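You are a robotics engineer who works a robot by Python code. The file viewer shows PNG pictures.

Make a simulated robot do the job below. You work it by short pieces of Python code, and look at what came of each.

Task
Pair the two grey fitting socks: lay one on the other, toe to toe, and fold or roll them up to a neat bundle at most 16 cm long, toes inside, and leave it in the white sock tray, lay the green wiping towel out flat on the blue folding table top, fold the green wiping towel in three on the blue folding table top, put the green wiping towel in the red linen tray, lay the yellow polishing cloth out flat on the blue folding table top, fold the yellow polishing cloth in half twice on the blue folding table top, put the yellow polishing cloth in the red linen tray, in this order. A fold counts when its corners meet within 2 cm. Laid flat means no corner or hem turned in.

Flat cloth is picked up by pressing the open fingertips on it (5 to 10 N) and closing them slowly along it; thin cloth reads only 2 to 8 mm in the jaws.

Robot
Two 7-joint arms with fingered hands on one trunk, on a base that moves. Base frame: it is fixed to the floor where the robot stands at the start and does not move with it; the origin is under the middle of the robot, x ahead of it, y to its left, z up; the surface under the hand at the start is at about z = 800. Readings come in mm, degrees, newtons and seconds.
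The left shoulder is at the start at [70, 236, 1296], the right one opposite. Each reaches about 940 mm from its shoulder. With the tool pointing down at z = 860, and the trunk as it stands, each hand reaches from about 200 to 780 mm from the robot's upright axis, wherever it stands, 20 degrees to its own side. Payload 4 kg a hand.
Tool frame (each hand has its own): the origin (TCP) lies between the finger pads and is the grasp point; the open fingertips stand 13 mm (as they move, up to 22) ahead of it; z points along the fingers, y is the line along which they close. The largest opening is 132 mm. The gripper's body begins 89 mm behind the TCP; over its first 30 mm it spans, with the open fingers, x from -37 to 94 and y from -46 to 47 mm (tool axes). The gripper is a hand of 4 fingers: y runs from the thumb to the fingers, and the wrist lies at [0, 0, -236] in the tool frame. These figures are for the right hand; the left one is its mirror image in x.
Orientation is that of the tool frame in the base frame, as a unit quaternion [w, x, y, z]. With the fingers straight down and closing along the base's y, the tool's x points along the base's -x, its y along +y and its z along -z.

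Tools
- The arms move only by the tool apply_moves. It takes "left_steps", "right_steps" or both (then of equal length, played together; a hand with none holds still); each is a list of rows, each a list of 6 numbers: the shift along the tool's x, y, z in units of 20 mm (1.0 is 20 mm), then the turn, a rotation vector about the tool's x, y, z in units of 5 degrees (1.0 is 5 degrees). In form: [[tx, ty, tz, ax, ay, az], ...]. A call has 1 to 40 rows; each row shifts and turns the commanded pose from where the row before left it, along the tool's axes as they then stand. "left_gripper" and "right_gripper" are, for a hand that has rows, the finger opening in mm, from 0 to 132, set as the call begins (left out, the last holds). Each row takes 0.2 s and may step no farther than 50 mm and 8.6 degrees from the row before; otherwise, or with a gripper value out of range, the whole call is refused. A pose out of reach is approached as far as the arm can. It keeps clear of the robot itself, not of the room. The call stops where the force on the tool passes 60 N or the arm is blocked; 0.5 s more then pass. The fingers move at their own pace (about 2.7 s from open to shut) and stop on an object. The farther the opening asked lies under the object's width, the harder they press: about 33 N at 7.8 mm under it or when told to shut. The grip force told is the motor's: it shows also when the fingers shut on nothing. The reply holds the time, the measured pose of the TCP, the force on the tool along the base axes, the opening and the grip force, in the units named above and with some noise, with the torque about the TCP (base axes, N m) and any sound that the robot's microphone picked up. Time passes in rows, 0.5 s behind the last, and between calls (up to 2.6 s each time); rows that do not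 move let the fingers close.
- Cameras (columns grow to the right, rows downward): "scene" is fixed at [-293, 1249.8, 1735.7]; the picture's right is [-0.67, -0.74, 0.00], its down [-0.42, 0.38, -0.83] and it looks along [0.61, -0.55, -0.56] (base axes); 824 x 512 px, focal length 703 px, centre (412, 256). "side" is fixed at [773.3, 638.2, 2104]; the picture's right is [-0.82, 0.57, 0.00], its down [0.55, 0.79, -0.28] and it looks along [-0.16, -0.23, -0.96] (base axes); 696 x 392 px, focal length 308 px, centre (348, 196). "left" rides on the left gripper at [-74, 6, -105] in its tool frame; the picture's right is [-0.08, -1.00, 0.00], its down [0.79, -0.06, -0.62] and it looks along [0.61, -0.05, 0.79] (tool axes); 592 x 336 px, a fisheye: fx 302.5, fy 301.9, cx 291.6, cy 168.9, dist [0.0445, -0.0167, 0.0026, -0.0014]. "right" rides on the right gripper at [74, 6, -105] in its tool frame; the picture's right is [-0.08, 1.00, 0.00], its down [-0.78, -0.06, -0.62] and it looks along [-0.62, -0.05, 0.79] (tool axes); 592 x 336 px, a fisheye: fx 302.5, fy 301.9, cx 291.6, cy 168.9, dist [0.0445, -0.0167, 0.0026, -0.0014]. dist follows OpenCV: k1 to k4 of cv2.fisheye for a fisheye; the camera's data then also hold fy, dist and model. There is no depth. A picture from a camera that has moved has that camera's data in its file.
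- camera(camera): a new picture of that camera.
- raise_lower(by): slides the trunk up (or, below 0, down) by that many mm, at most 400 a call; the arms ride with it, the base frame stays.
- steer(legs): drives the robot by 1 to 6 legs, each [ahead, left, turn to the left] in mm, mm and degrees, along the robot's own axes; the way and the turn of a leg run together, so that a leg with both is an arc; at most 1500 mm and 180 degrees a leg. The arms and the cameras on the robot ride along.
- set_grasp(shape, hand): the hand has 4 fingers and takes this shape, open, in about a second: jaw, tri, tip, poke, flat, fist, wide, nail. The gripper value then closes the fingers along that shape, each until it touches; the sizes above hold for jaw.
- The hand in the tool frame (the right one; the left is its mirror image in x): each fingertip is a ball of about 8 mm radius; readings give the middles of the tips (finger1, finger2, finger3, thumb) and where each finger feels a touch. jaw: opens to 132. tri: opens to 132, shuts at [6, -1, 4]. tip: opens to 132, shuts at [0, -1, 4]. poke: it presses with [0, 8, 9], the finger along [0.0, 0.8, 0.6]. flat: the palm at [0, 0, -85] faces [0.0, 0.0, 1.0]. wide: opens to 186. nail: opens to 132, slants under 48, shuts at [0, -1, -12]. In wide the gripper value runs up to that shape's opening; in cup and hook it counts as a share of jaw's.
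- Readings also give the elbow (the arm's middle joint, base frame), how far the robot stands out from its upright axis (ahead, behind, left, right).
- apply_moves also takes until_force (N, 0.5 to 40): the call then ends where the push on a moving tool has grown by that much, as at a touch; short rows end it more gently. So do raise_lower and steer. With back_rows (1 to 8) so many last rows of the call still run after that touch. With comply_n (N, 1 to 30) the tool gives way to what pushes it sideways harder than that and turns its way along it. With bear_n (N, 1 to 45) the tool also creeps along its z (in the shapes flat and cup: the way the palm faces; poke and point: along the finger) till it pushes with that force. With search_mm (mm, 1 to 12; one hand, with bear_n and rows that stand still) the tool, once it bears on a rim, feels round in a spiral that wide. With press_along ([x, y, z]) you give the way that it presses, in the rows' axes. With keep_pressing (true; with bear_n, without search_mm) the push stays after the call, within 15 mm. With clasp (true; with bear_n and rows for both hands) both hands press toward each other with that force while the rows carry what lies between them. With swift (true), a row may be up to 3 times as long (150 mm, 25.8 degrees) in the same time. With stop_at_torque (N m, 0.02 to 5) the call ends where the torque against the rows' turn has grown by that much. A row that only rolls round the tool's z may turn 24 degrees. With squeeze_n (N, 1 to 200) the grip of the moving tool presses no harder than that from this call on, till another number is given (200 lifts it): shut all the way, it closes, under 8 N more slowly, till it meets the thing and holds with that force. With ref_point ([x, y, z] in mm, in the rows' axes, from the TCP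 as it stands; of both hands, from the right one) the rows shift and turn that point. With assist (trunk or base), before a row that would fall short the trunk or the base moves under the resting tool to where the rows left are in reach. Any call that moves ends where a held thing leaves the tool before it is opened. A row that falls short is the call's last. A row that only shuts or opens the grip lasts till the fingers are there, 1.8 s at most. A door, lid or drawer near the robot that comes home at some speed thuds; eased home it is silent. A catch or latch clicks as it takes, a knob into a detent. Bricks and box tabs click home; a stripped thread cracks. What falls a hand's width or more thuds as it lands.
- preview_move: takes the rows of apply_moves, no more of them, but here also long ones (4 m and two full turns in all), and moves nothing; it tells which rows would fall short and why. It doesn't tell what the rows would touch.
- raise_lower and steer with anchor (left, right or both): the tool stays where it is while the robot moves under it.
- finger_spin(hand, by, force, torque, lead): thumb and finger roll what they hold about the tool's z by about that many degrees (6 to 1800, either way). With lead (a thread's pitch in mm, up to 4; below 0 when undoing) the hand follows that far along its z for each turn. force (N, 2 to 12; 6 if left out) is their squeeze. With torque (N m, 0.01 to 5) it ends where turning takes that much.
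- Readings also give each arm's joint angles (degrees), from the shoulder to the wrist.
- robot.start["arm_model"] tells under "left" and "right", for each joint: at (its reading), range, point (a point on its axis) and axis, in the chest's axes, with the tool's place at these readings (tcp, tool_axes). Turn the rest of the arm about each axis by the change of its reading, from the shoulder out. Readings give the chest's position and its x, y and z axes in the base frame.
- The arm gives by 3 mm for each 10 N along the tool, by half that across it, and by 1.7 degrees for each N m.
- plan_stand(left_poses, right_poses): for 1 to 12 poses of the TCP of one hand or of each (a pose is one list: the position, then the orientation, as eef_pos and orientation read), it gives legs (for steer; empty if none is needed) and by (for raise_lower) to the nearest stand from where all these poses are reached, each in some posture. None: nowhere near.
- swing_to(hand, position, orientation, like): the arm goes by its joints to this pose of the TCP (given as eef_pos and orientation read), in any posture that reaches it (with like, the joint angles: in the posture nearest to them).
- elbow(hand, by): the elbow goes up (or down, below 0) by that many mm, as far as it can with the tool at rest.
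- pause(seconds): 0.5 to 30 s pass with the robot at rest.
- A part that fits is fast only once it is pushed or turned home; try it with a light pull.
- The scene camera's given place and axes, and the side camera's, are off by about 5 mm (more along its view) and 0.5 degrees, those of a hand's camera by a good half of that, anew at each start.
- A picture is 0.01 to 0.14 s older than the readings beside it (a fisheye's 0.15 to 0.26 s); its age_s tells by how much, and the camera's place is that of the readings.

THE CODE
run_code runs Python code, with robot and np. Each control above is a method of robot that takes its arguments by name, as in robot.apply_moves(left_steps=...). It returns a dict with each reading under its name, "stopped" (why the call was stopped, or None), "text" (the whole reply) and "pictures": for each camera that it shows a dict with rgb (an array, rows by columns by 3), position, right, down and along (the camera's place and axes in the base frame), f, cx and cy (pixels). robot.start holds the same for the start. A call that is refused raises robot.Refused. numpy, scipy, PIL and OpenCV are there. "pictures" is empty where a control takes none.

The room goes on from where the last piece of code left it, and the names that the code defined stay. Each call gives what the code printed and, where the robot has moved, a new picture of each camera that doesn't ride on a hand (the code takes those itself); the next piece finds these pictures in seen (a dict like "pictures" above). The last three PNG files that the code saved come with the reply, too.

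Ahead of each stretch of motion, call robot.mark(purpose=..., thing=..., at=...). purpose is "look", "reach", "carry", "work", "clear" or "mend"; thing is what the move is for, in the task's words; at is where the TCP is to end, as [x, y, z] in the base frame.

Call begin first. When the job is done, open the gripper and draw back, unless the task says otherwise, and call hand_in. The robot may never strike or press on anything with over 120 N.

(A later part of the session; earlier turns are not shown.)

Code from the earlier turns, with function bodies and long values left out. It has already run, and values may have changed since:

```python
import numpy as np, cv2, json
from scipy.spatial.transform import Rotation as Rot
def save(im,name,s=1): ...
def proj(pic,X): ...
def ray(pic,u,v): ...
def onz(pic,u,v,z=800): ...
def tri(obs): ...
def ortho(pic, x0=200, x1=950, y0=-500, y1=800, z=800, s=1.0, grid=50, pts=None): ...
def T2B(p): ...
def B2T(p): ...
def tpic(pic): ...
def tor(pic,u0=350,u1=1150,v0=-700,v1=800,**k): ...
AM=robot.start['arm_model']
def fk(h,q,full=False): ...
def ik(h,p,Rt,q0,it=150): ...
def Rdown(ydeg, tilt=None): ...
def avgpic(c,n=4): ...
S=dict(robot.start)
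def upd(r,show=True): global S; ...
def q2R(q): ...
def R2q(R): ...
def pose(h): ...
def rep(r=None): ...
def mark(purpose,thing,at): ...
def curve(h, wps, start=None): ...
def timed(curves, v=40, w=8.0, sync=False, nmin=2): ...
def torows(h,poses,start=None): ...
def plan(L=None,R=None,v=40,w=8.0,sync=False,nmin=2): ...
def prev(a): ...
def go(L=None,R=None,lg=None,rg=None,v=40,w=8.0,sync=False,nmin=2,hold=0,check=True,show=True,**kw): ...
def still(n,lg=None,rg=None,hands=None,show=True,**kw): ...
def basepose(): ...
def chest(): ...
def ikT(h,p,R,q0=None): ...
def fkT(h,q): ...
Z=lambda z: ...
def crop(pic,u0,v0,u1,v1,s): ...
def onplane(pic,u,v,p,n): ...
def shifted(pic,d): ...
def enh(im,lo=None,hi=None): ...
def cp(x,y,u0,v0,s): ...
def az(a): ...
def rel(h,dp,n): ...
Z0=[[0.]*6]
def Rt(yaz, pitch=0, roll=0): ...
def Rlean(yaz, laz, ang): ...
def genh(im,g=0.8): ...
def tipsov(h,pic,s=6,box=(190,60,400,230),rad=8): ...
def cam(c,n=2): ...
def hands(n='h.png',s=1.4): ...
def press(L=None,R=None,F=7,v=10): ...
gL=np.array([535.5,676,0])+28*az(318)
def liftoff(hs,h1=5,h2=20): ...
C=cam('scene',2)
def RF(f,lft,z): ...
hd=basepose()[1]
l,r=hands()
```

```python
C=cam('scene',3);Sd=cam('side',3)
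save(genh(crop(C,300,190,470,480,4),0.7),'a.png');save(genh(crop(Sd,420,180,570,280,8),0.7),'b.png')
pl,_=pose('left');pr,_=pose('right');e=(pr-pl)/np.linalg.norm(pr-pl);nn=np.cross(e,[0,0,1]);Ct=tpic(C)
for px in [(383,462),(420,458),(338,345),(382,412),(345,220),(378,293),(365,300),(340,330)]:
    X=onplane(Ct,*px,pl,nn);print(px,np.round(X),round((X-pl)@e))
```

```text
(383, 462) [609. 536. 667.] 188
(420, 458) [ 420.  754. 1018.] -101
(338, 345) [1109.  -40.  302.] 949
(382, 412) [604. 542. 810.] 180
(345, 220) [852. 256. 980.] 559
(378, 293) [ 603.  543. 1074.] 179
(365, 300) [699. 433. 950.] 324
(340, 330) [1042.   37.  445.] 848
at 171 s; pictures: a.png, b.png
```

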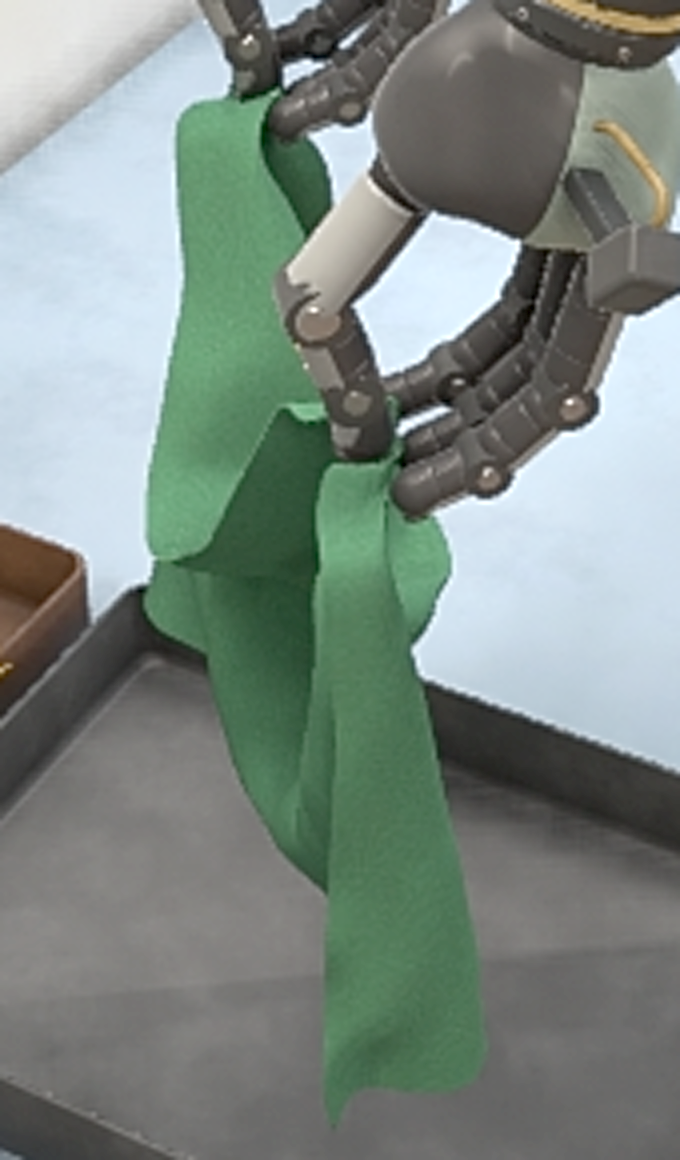

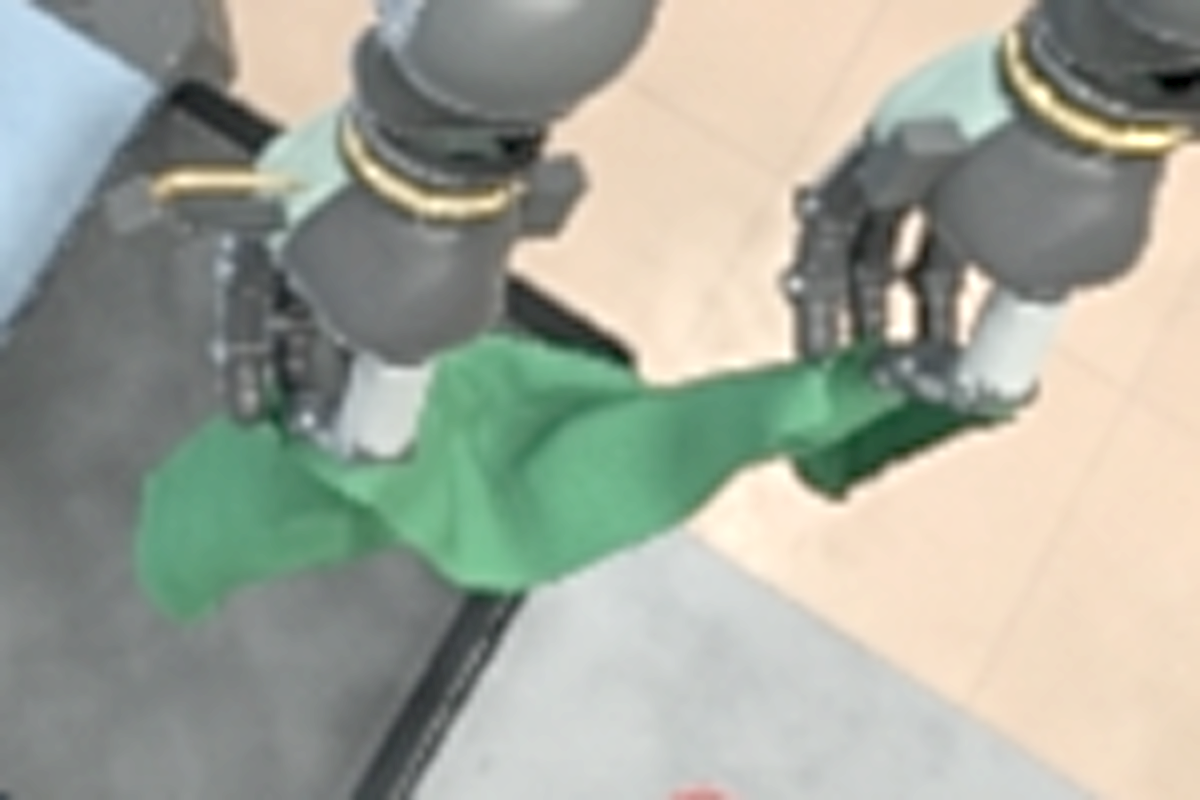

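```python
for nm,a,b in [('left bottom',(333,1125),(838,495)),('hem low',(170,558),(490,590)),('right bottom',(147,610),(185,620))]:
    X,er=tri([(C,*cp(*a,300,190,4)),(Sd,*cp(*b,420,180,8))]);X=B2T(X);print(nm,np.round(X),np.round(er,1),'dist to pinches',round(np.linalg.norm(X-pl)),round(np.linalg.norm(X-pr)))
```

```text
left bottom [461. 775. 993.] [1.3 1.3] dist to pinches 230 373
hem low [ 611.  642. 1071.] [4.2 4.2] dist to pinches 183 183
right bottom [672. 568. 965.] [0.4 0.4] dist to pinches 319 245
at 171 s; pictures: none, as the robot has not moved
```

```python
def Rot_z(a): return Rot.from_euler('z',a,degrees=True).as_matrix()
def marg(h,q):
    rg=np.array(AM[h]['range']);return np.minimum(q-rg[:,0],rg[:,1]-q).min()
def segd(a,b,c,d):
    t=np.linspace(0,1,9)[:,None];P1=a+(b-a)*t;P2=c+(d-c)*t
    return np.linalg.norm(P1[:,None]-P2[None],axis=2).min()
def score(poses,zc=1296,verbose=False):
    # poses: list of ((pL,RL),(pR,RR)) in the robot's frame
    worst=99;qs={'left':np.array([90,20,-115,90,-60,0,0.]),'right':np.array([90,20,-115,90,-60,0,0.])}
    for pp in poses:
        A={};w=99
        for h,(p,R) in zip(['left','right'],pp):
            q,e,ea=ik(h,np.array(p)-[0,0,zc],R,qs[h],it=45);qs[h]=q
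            t,_,pts,_=fk(h,q,True);A[h]=(pts[3],pts[4],pts[5],t)
            w=min(w,marg(h,q)-2-e-2*ea,(q[3]-25)/2)
            for X in (pts[3],pts[4],pts[5]):
                dch=np.linalg.norm(np.maximum(np.abs(X-[0,0,-60])-[140,165,195],0));w=min(w,(dch-65)/4)
        dd=min(segd(A['left'][i],A['left'][i+1],A['right'][j],A['right'][j+1]) for i in range(3) for j in range(3))
        w=min(w,(dd-140)/4)
        if verbose: print(np.round(qs['left']),np.round(qs['right']),round(dd),round(w,1))
        worst=min(worst,w)
        if worst<-15 and not verbose: break
    return worst
def jobs(f,lf,psi):
    c=np.array([f,lf,0.]);a=az(psi);b=az(psi+90)
    lay=[((c+180*a+o*b+Z(z),Rlean(psi+120,psi+la,lL)),(c-185*a+o*b+Z(z),Rlean(psi+80,psi+90,lR))) for o,z,la,lL,lR in [(140,1065,0,20,25),(20,950,0,15,12),(-120,820,0,0,0)]]
    fo=[((c+s*a+115*b+Z(z),Rlean(psi+180,psi,t)),(c+s*a-115*b+Z(z),Rlean(psi+180,psi,t))) for s,z,t in [(-180,816,0),(55,830,-30),(180,816,0),(-55,830,30)]]
    return lay,fo
import time;t0=time.time();res=[]
for psi in [0,15,30]:
    for f in [440,480,520]:
        for lf in [-40,20,80]:
            lay,fo=jobs(f,lf,psi);res.append((psi,f,lf,round(score(lay),1),round(score(fo),1)))
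print(time.time()-t0)
for x in sorted(res,key=lambda x:-min(x[3:]))[:12]: print(x)
```

```text
11.07637357711792
(0, 440, 80, np.float64(1.3), np.float64(3.2))
(0, 440, 20, np.float64(-60.2), np.float64(2.9))
(15, 440, -40, np.float64(-38.7), np.float64(-63.5))
(15, 440, 20, np.float64(-67.0), np.float64(-134.3))
(0, 480, 80, np.float64(-132.6), np.float64(-137.6))
(15, 440, 80, np.float64(0.5), np.float64(-183.1))
(0, 440, -40, np.float64(-196.5), np.float64(2.9))
(0, 480, -40, np.float64(-203.9), np.float64(-106.2))
(30, 440, -40, np.float64(-85.4), np.float64(-213.6))
(0, 520, -40, np.float64(-216.1), np.float64(-222.1))
(0, 480, 20, np.float64(-225.0), np.float64(-96.0))
(0, 520, 20, np.float64(-233.6), np.float64(-220.3))
at 171 s; pictures: none, as the robot has not moved
```

```python
from scipy.optimize import least_squares
def rodr(a,t):
    K=np.array([[0,-a[2],a[1]],[a[2],0,-a[0]],[-a[1],a[0],0]]);return np.eye(3)+np.sin(t)*K+(1-np.cos(t))*K@K
AMN={h:(np.array(AM[h]['point']),np.array(AM[h]['axis'])/np.linalg.norm(AM[h]['axis'],axis=1)[:,None],np.array(AM[h]['at']),np.array(AM[h]['tcp']),np.array(AM[h]['tool_axes']).T) for h in AM}
def fk(h,q,full=False):
    P_,A_,at,tc,Ta=AMN[h];Rr=np.eye(3);t=np.zeros(3);pts=np.zeros((7,3));axs=np.zeros((7,3))
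    for i in range(7):
        p=Rr@P_[i]+t;a=Rr@A_[i];pts[i]=p;axs[i]=a
        D=rodr(a,np.radians(q[i]-at[i]));Rr=D@Rr;t=D@(t-p)+p
    return (Rr@tc+t,Rr@Ta,pts,axs) if full else (Rr@tc+t,Rr@Ta)
def ik(h,p,Rt_,q0,it=None):
    rg=np.array(AM[h]['range']);mid=rg.mean(1);hw=(rg[:,1]-rg[:,0])/2
    def f(q):
        t,Rc=fk(h,q);m=np.maximum(np.abs(q-mid)-(hw-20),0)
        return np.r_[t-p,np.degrees(Rot.from_matrix(Rc@Rt_.T).as_rotvec())*3,m*0.03]
    def jac(q):
        t,Rc,pts,axs=fk(h,q,True);m=(np.abs(q-mid)>hw-20)*np.sign(q-mid)
        return np.vstack([np.cross(axs,t-pts).T*np.pi/180,axs.T*3,np.diag(m*0.03)])
    best=None
    q0=np.array(q0,float)
    for s in [q0,np.r_[90,20,-115,90,-60,0,90.],np.r_[90,20,-115,90,-60,0,-90.]]:
        r=least_squares(f,np.clip(s,rg[:,0]+1,rg[:,1]-1),jac,bounds=(rg[:,0],rg[:,1]),max_nfev=40,xtol=1e-4,ftol=1e-4)
        if best is None or r.cost<best.cost: best=r
        if best.cost<0.6: break
    return best.x,np.linalg.norm(best.fun[:3]),np.linalg.norm(best.fun[3:6])/3
t0=time.time();res=[]
for psi in [0,15,30]:
    for f in [440,480,510]:
        for lf in [-40,20,80]:
            lay,fo=jobs(f,lf,psi);res.append((psi,f,lf,float(round(score(lay),1)),float(round(score(fo),1))))
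print(time.time()-t0)
for x in sorted(res,key=lambda x:-min(x[3:]))[:14]: print(x)
lay,fo=jobs(470,30,10);score(lay,verbose=True);score(fo,verbose=True)
```

```text
11.440988540649414
(0, 440, 80, 1.7, 3.2)
(15, 440, 20, -8.1, -11.1)
(0, 480, 80, -13.1, -14.2)
(0, 440, 20, -15.6, 3.2)
(15, 440, 80, 0.5, -19.7)
(30, 440, -40, -24.7, -17.3)
(30, 440, 20, -1.3, -26.6)
(0, 440, -40, -26.7, 3.3)
(0, 510, 80, -28.1, -27.3)
(15, 440, -40, -28.2, -4.7)
(15, 480, 20, -27.7, -28.5)
(0, 480, 20, -30.7, -8.5)
(30, 480, -40, -34.5, -35.1)
(15, 480, 80, -14.7, -36.8)
[ 120.   31. -124.  100.  -64.    3.  -73.] [100.   7. -87. 129. -64.   0. 125.] 282 12.8
[ 104.   11. -123.   80.  -60.    4.  -70.] [  96.   14. -105.  134.  -64.   -8.  117.] 269 8.4
[  79.  -23. -147.   20.  -48.   41.  -73.] [  85.   26. -122.  127.  -64.  -23.   97.] 192 -21.1
[  84.   23. -124.  131.  -64.  -27.   23.] [  85.   25. -122.  125.  -64.  -23.   -4.] 217 11.5
[  87.    8. -133.   54.  -69.   47.  -36.] [  83.  -14. -147.   33.  -72.   58.  -53.] 152 -19.1
[  89.   15. -127.   61.  -56.   16.  -28.] [  80.  -14. -142.   22.  -55.   40.  -46.] 185 -1.3
[  90.    9. -136.  127.  -72.  -50.   42.] [  80.   28. -119.  122.  -57.  -54.  -14.] 200 9.4
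at 171 s; pictures: none, as the robot has not moved
```

```python
hd=basepose()[1]
mark('carry','green wiping towel',RF(480,172,1210))
go(L=[(RF(480,172,1210),Rt(200+hd,-15))],R=[(RF(480,-172,1210),Rt(170+hd,-15))],v=15)
C=cam('scene',3);Sd=cam('side',3)
save(genh(crop(C,280,170,500,500,3.5),0.7),'a.png');save(genh(crop(Sd,410,160,590,280,7),0.7),'b.png')
l,r=hands()
```

```text
t 172.9 stopped: None
   > left joints allow a turn about the tool's z of: [190.0, -160.0]
   > right joints allow a turn about the tool's z of: [170.0, -180.0]
   > stops so far: 1, the hardest at 92 N
  left [ 414.9  701.5 1210.8] yaz 240.2 z [ 0.13  0.22 -0.97] F [-0.  -0.1  0.2] open 0.2 grip 7.2 q [148, 31, -118, 120, -73, 29, 12]
  right [ 635.6  439.8 1211. ] yaz 210.5 z [ 0.22  0.13 -0.97] F [-0.3  0.  -1.2] open 0.0 grip 12.1 q [147, 35, -117, 122, -74, 28, 2]
at 174 s; pictures: scene, side, a.png, b.png, h.png
```

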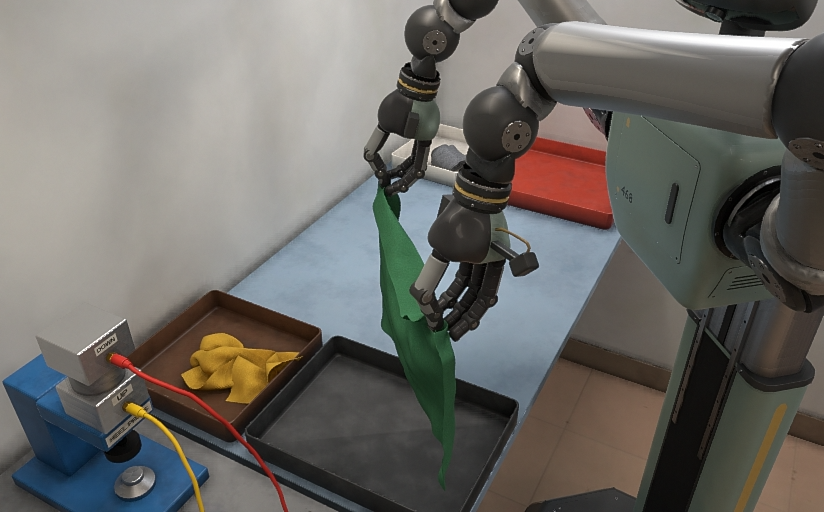

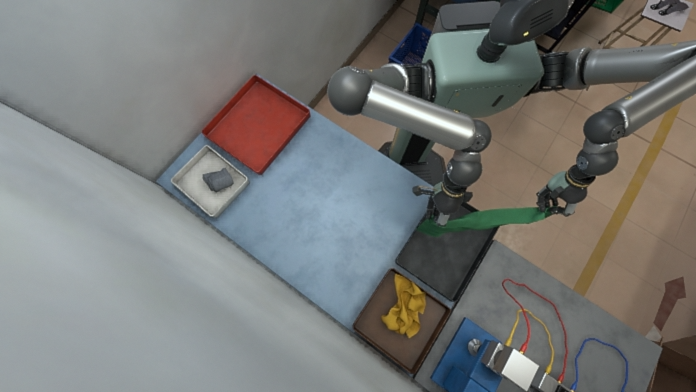

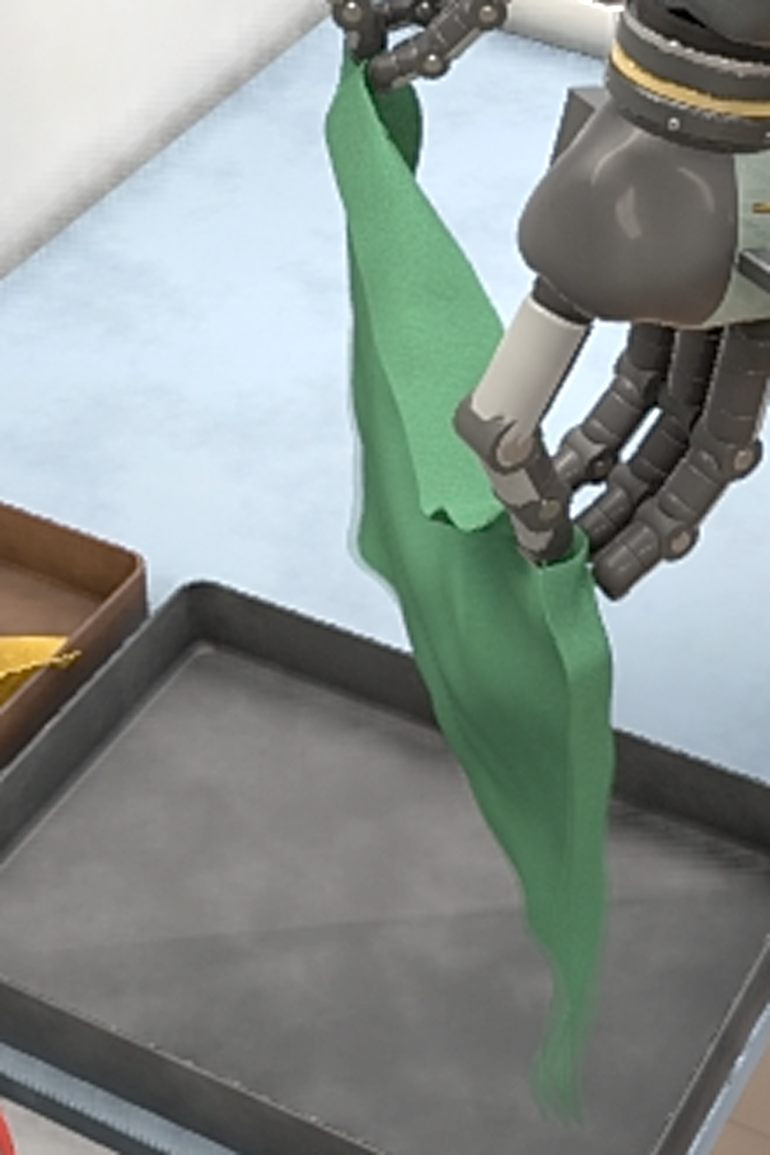

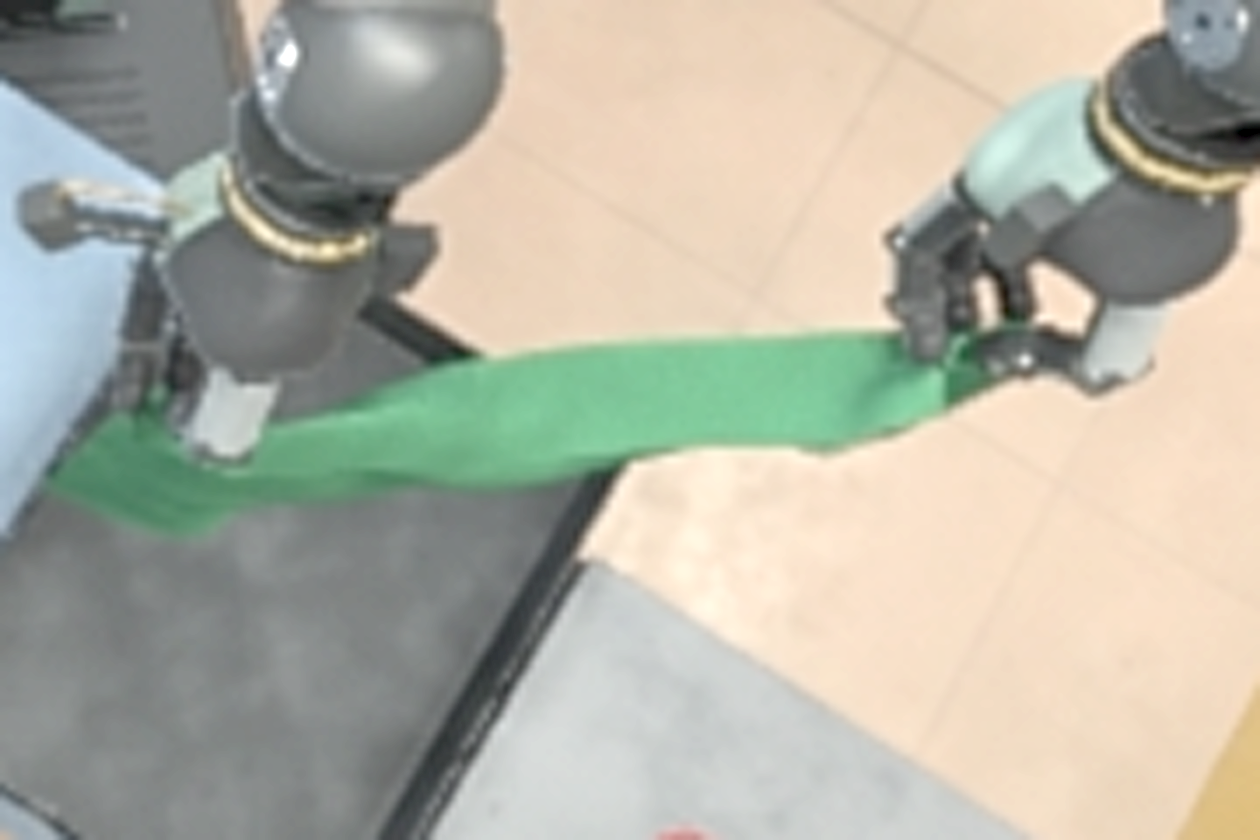

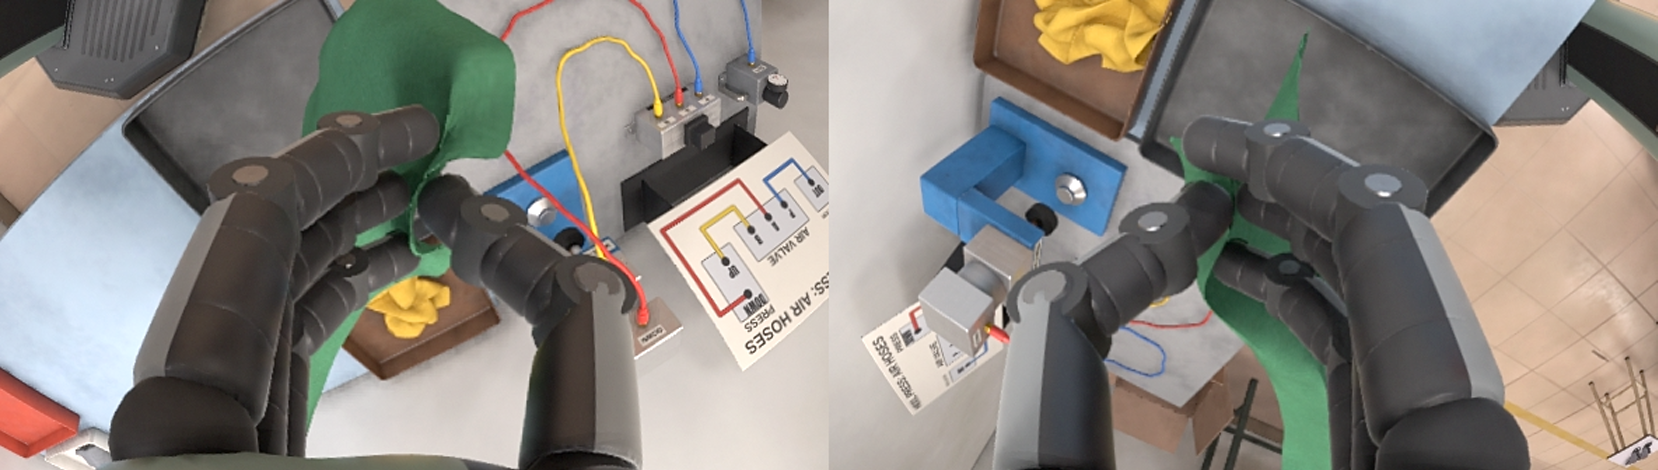

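```python
def legto(u,v,hdn):
    b,hd=basepose();dth=hdn-hd;dd=np.array([u-b[0],v-b[1],0]);x=Rot_z(-hd-dth/2)@dd
    if abs(dth)>1: x=x*np.radians(dth/2)/np.sin(np.radians(dth/2))
    return [float(x[0]),float(x[1]),float(dth)]
mark('carry','green wiping towel',[680,222,1210])
upd(robot.steer(legs=[legto(200,50,0)]));print(basepose())
r0=upd(robot.pause(seconds=1.0))
C=cam('scene',2);Sd=cam('side',2)
save(genh(crop(C,330,60,620,360,3.5),0.7),'a.png');save(genh(crop(Sd,250,130,450,280,6),0.7),'b.png')
```

```text
t 177.3 stopped: None
   > stops so far: 1, the hardest at 92 N
  left [ 678.8  221.4 1209.8] yaz 199.7 z [ 0.24  0.08 -0.97] F [ 0.1 -0.4  0.1] open 0.2 grip 7.0 q [148, 31, -118, 121, -73, 29, 12]
  right [ 677.7 -120.6 1210.3] yaz 170.1 z [ 0.25 -0.05 -0.97] F [-0.1  0.1 -0.1] open 0.0 grip 11.6 q [147, 35, -117, 122, -74, 28, 2]
(array([203.3,  52.4]), 0.5)
t 178.4 stopped: None
   > left_mean force: [0.04, -0.02, -0.35]
   > right_mean force: [-0.25, 0.13, 0.04]
   > stops so far: 1, the hardest at 92 N
  left [ 679.3  223.  1210.5] yaz 199.9 z [ 0.24  0.08 -0.97] F [-0.3  0.  -0.7] open 0.2 grip 6.9 q [148, 31, -118, 121, -73, 29, 12]
  right [ 678.7 -121.1 1210.2] yaz 170.2 z [ 0.25 -0.04 -0.97] F [-0.2  0.3 -0.3] open 0.0 grip 12.1 q [147, 35, -117, 122, -74, 28, 2]
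at 179 s; pictures: scene, side, a.png, b.png
```

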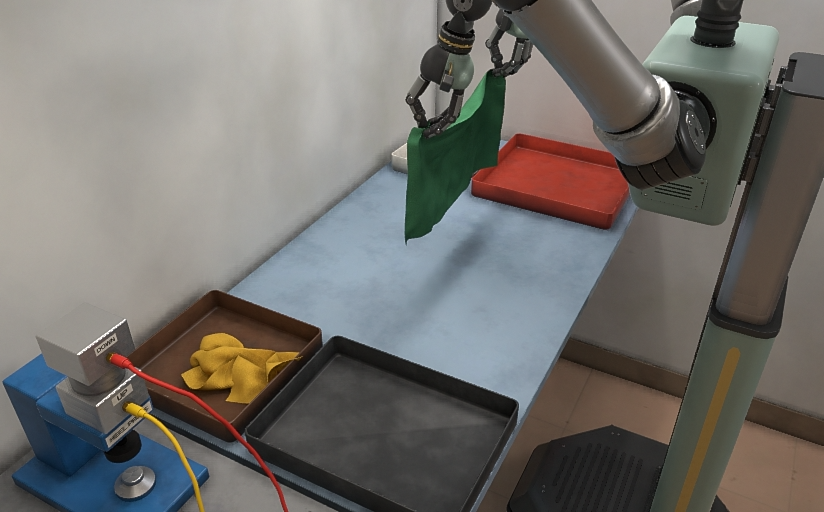

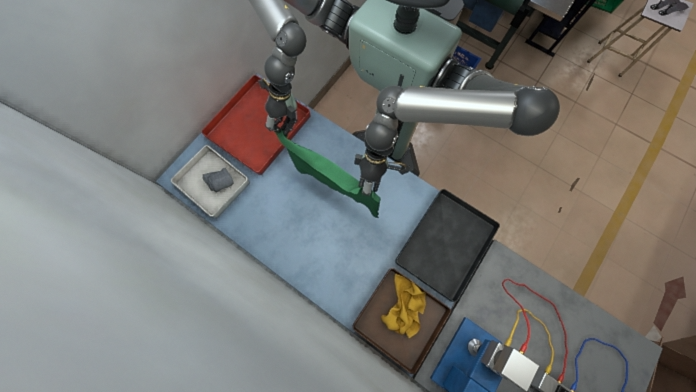

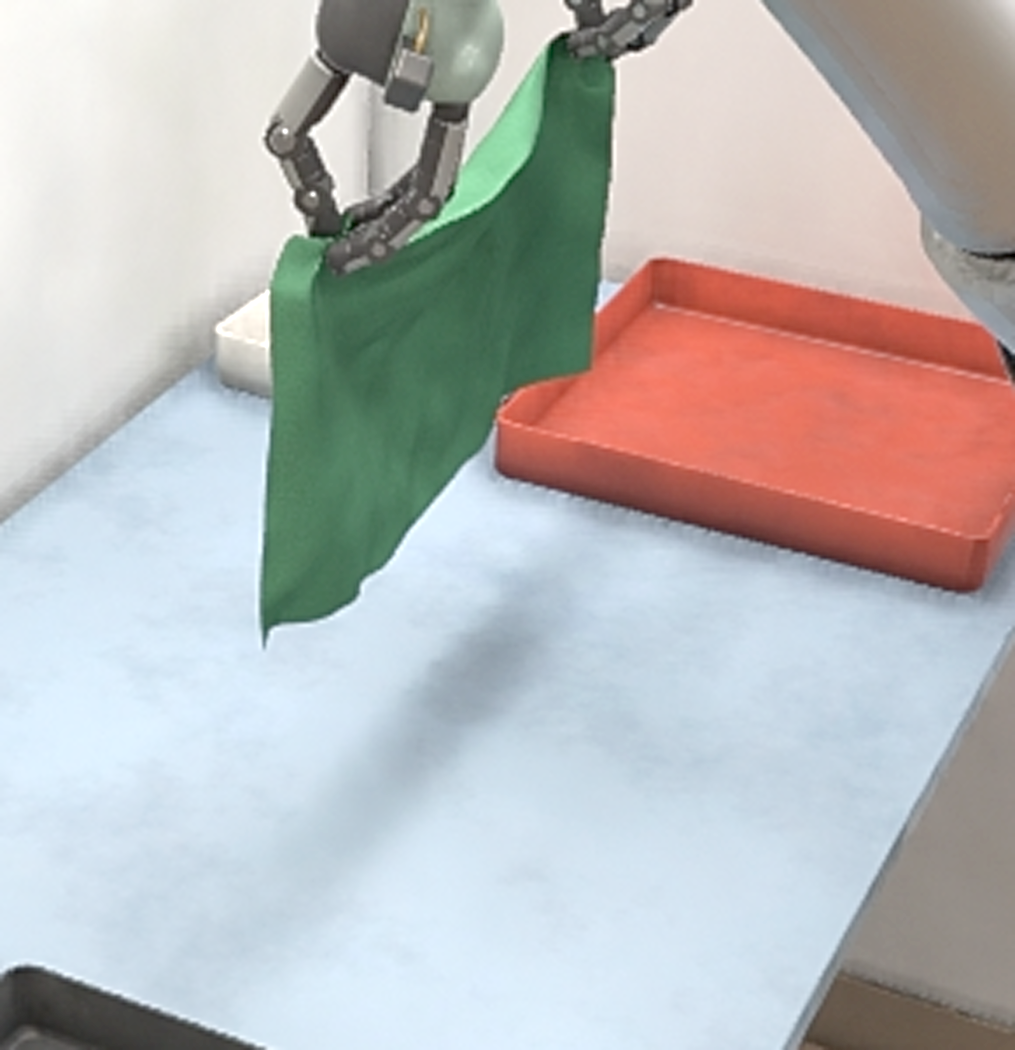

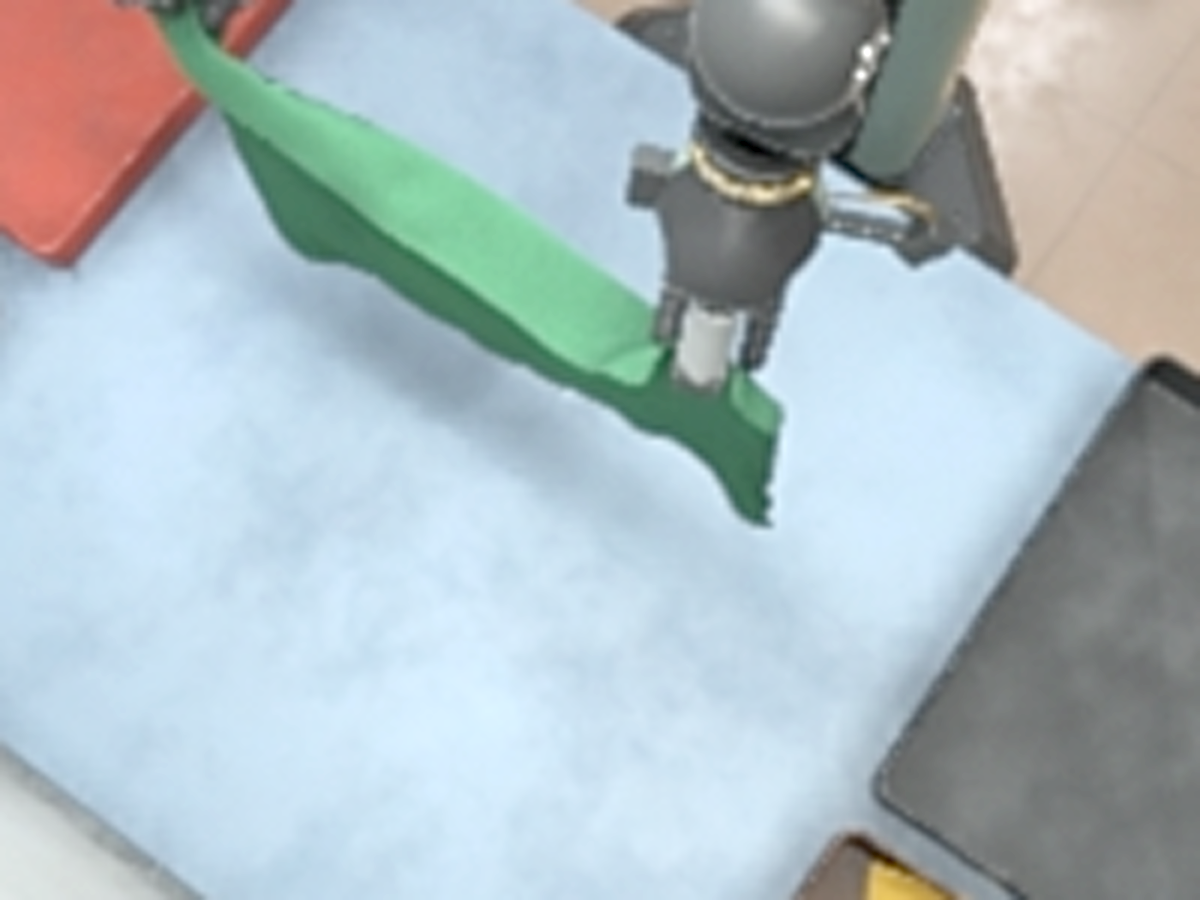

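```python
for nm,a,b in [('left bottom',(265,648),(772,524)),('right bottom',(590,372),(255,205))]:
    X,er=tri([(C,*cp(*a,330,60,3.5)),(Sd,*cp(*b,250,130,6))]);X=B2T(X);print(nm,np.round(X),np.round(er,1))
Ct=tpic(C)
for px in [(590,372),(500,400),(480,455),(400,548),(360,590),(612,62)]:
    print(px,np.round(onplane(Ct,*cp(*px,330,60,3.5),[682,0,0],np.array([1.,0,0]))))
def pairpath(items,sep):
    # items: (centre u,v,z, azimuth of the right->left line, RL, RR)
    L=[];R=[]
    for u,v,z,a,RL,RR in items:
        c=np.array([u,v,z],float);L.append((c+sep/2*az(a),RL));R.append((c-sep/2*az(a),RR))
    return L,R
turn=[(665,110,1195,65,Rlean(178,0,18),Rlean(148,20,17)),(650,185,1160,35,Rlean(148,0,20),Rlean(112,60,20)),(642,250,1110,8,Rlean(120,0,20),Rlean(88,90,25)),(640,272,1075,0,Rlean(112,0,20),Rlean(82,90,25))]
lay=[(640,240,1025,0,Rlean(114,0,19),Rlean(82,90,22)),(640,140,930,0,Rlean(122,0,12),Rlean(82,90,12)),(640,60,862,0,Rlean(130,0,4),Rlean(82,90,4)),(640,15,838,0,Rdown(133),Rdown(82))]
L,R=pairpath(turn+lay,360)
a=plan(L,R,v=30,sync=True);print(len(a['left_steps']),prev(a))
```

```text
left bottom [690. 295. 992.] [0.4 0.4]
right bottom [ 686. -118.  968.] [20.8 20.8]
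(590, 372) [ 682. -162.  957.]
(500, 400) [ 682.   -3. 1009.]
(480, 455) [682.  25. 983.]
(400, 548) [682. 140. 976.]
(360, 590) [682. 193. 976.]
(612, 62) [ 682. -158. 1179.]
30 True
at 179 s; pictures: scene, side
```

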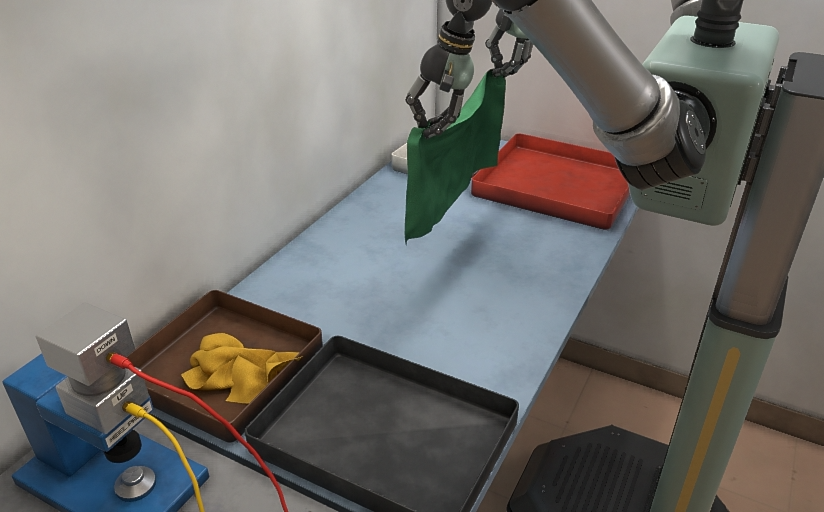

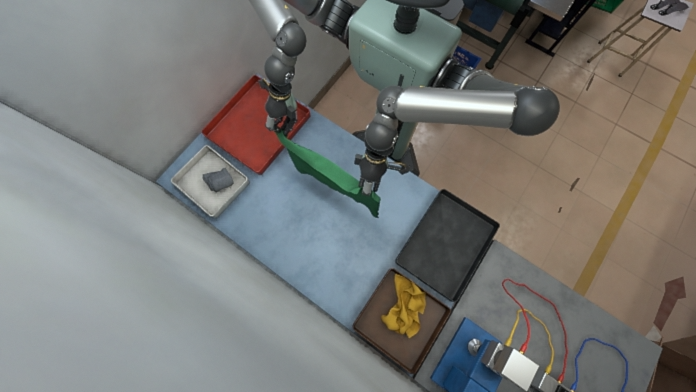

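```python
turn=[(662,110,1195,65,Rlean(178,0,18),Rlean(148,20,17)),(648,185,1160,35,Rlean(148,0,20),Rlean(112,60,20)),(638,250,1110,8,Rlean(120,0,20),Rlean(88,90,25)),(636,272,1075,0,Rlean(112,0,20),Rlean(82,90,25))]
L,R=pairpath(turn,368)
mark('carry','green wiping towel',L[-1][0])
go(L=L,R=R,v=28,sync=True,hold=4)
C=cam('scene',2);Sd=cam('side',2)
save(genh(crop(C,300,130,620,380,3.5),0.7),'a.png');save(genh(crop(Sd,290,140,450,300,6),0.7),'b.png')
l,r=hands()
```

```text
t 184.4 stopped: None
   > left_mean force: [-0.07, -0.25, -0.26]
   > right_mean force: [0.14, -0.09, -0.09]
   > left joints allow a turn about the tool's z of: [80.0, -270.0]
   > right joints allow a turn about the tool's z of: [30.0, -180.0]
   > stops so far: 1, the hardest at 92 N
  left [ 818.9  271.8 1076.7] yaz 110.8 z [ 0.34 -0.   -0.94] F [-0.6  0.1 -0.7] open 0.1 grip 7.2 q [126, 35, -127, 105, -60, 6, -92]
  right [ 452.6  272.5 1076.2] yaz 81.2 z [-0.    0.42 -0.91] F [-0.  -0.1 -0.3] open 0.0 grip 12.0 q [122, -9, -97, 121, -45, 3, 145]
at 186 s; pictures: scene, side, a.png, b.png, h.png
```

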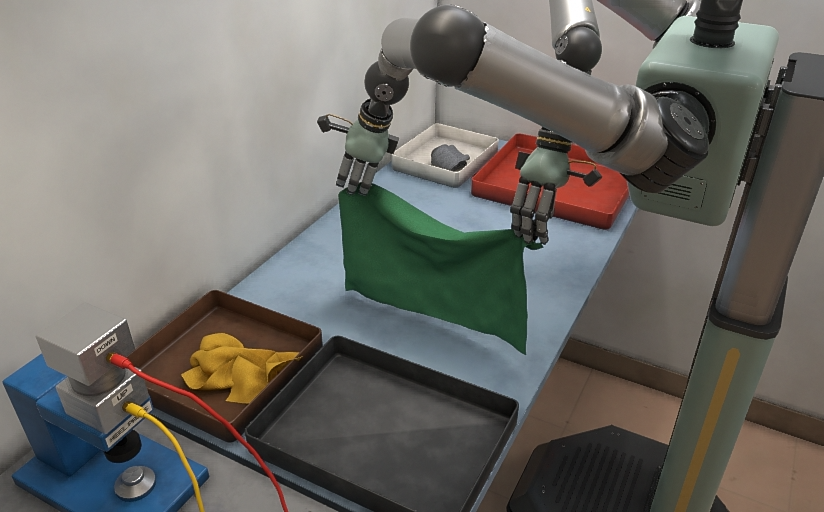

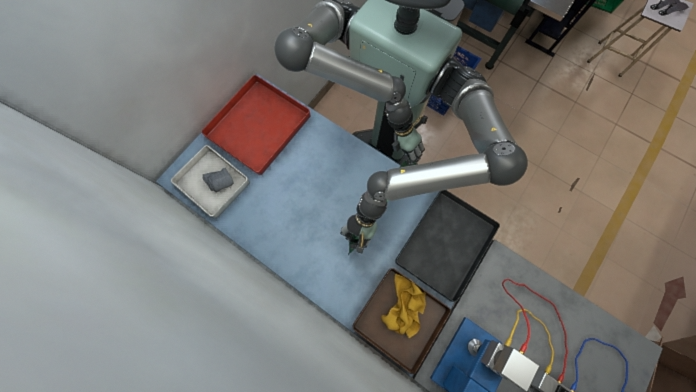

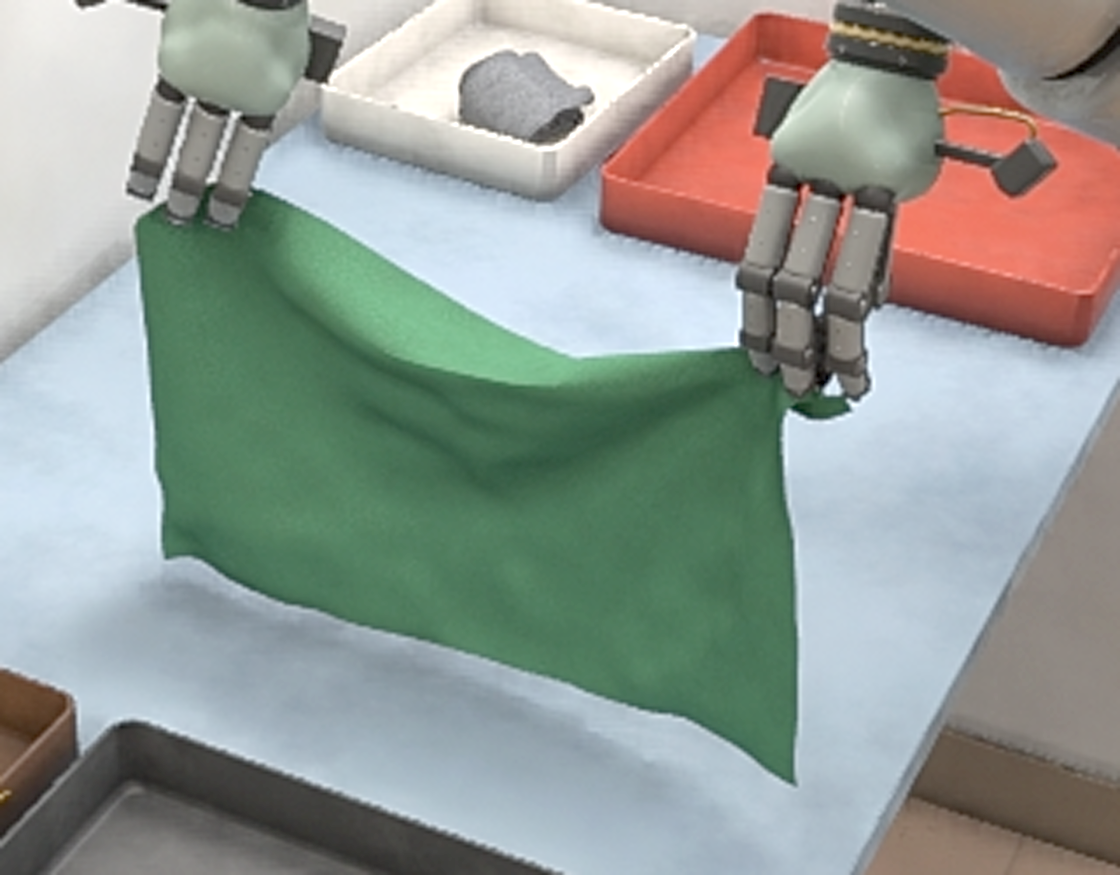

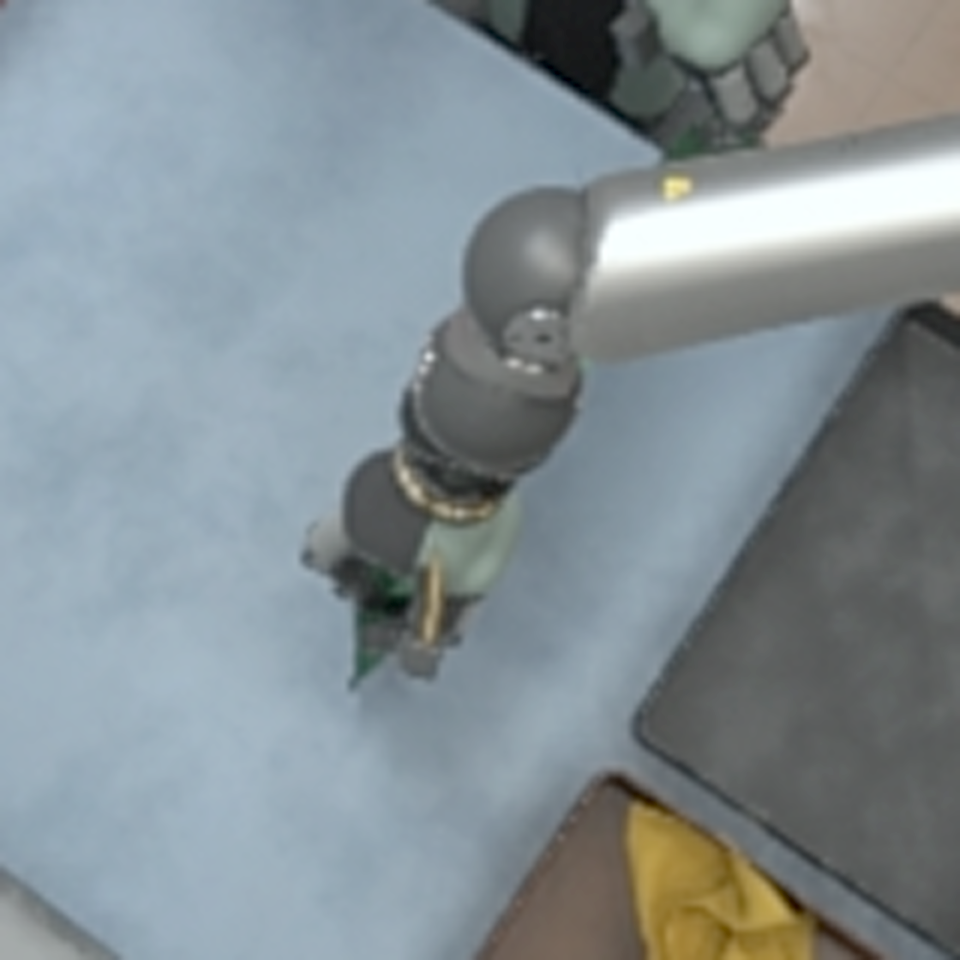

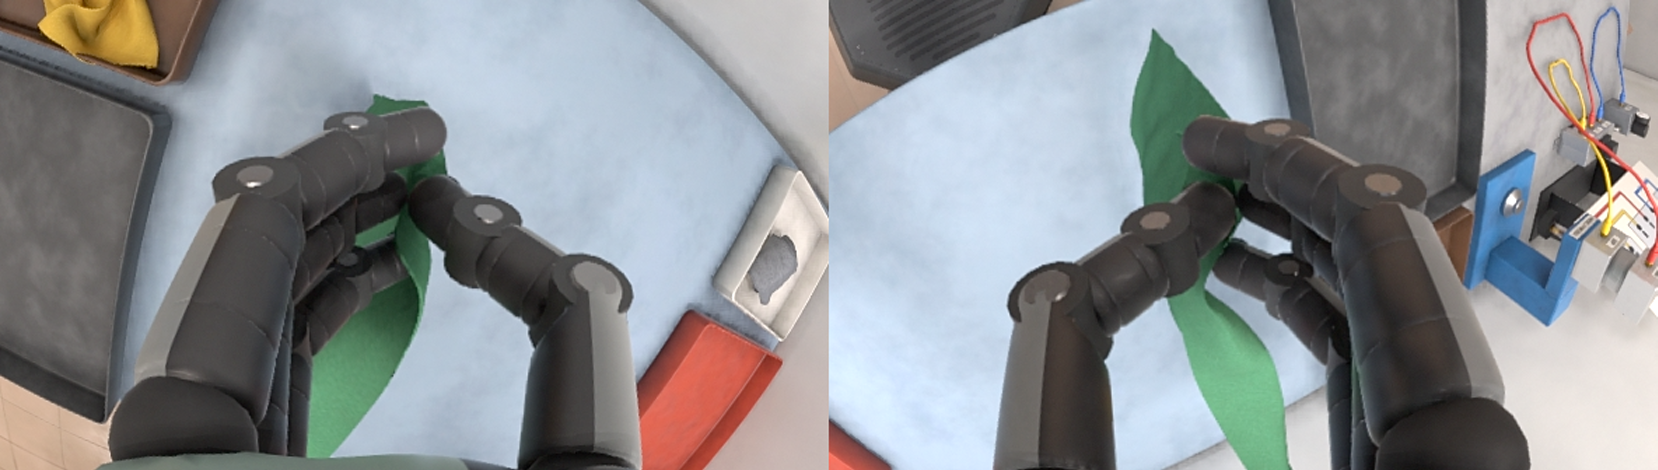

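```python
l=cam('left',3);r=cam('right',3);C=cam('scene',3);Ct=tpic(C)
save(np.hstack([genh(crop(l,220,50,380,230,5),0.55),genh(crop(r,200,50,360,230,5),0.55)]),'a.png')
save(np.hstack([genh(crop(C,325,165,395,225,11),0.6),genh(crop(C,490,205,560,265,11),0.6)]),'b.png')
for px in [(137,228),(165,558),(795,785),(783,405),(850,407),(570,360),(540,385),(430,640)]:
    print(px,np.round(onplane(Ct,*cp(*px,300,130,3.5),[0,272,0],np.array([0,1.,0]))))
print(S['left_fingertips'],S['right_fingertips'])
```

```text
(137, 228) [ 852.  272. 1048.]
(165, 558) [848. 272. 815.]
(795, 785) [434. 272. 803.]
(783, 405) [ 464.  272. 1048.]
(850, 407) [ 429.  272. 1057.]
(570, 360) [ 582.  272. 1040.]
(540, 385) [ 599.  272. 1019.]
(430, 640) [663. 272. 820.]
[[-22.7, -1.5, 4.2], [0.3, 6.9, 7.3], [23.6, -0.3, 4.0], [0.8, -9.6, 1.7]] [[23.1, -2.7, 2.8], [0.3, 10.4, 7.3], [-23.4, -1.3, 2.8], [-0.3, -7.0, 1.9]]
at 186 s; pictures: a.png, b.png
```

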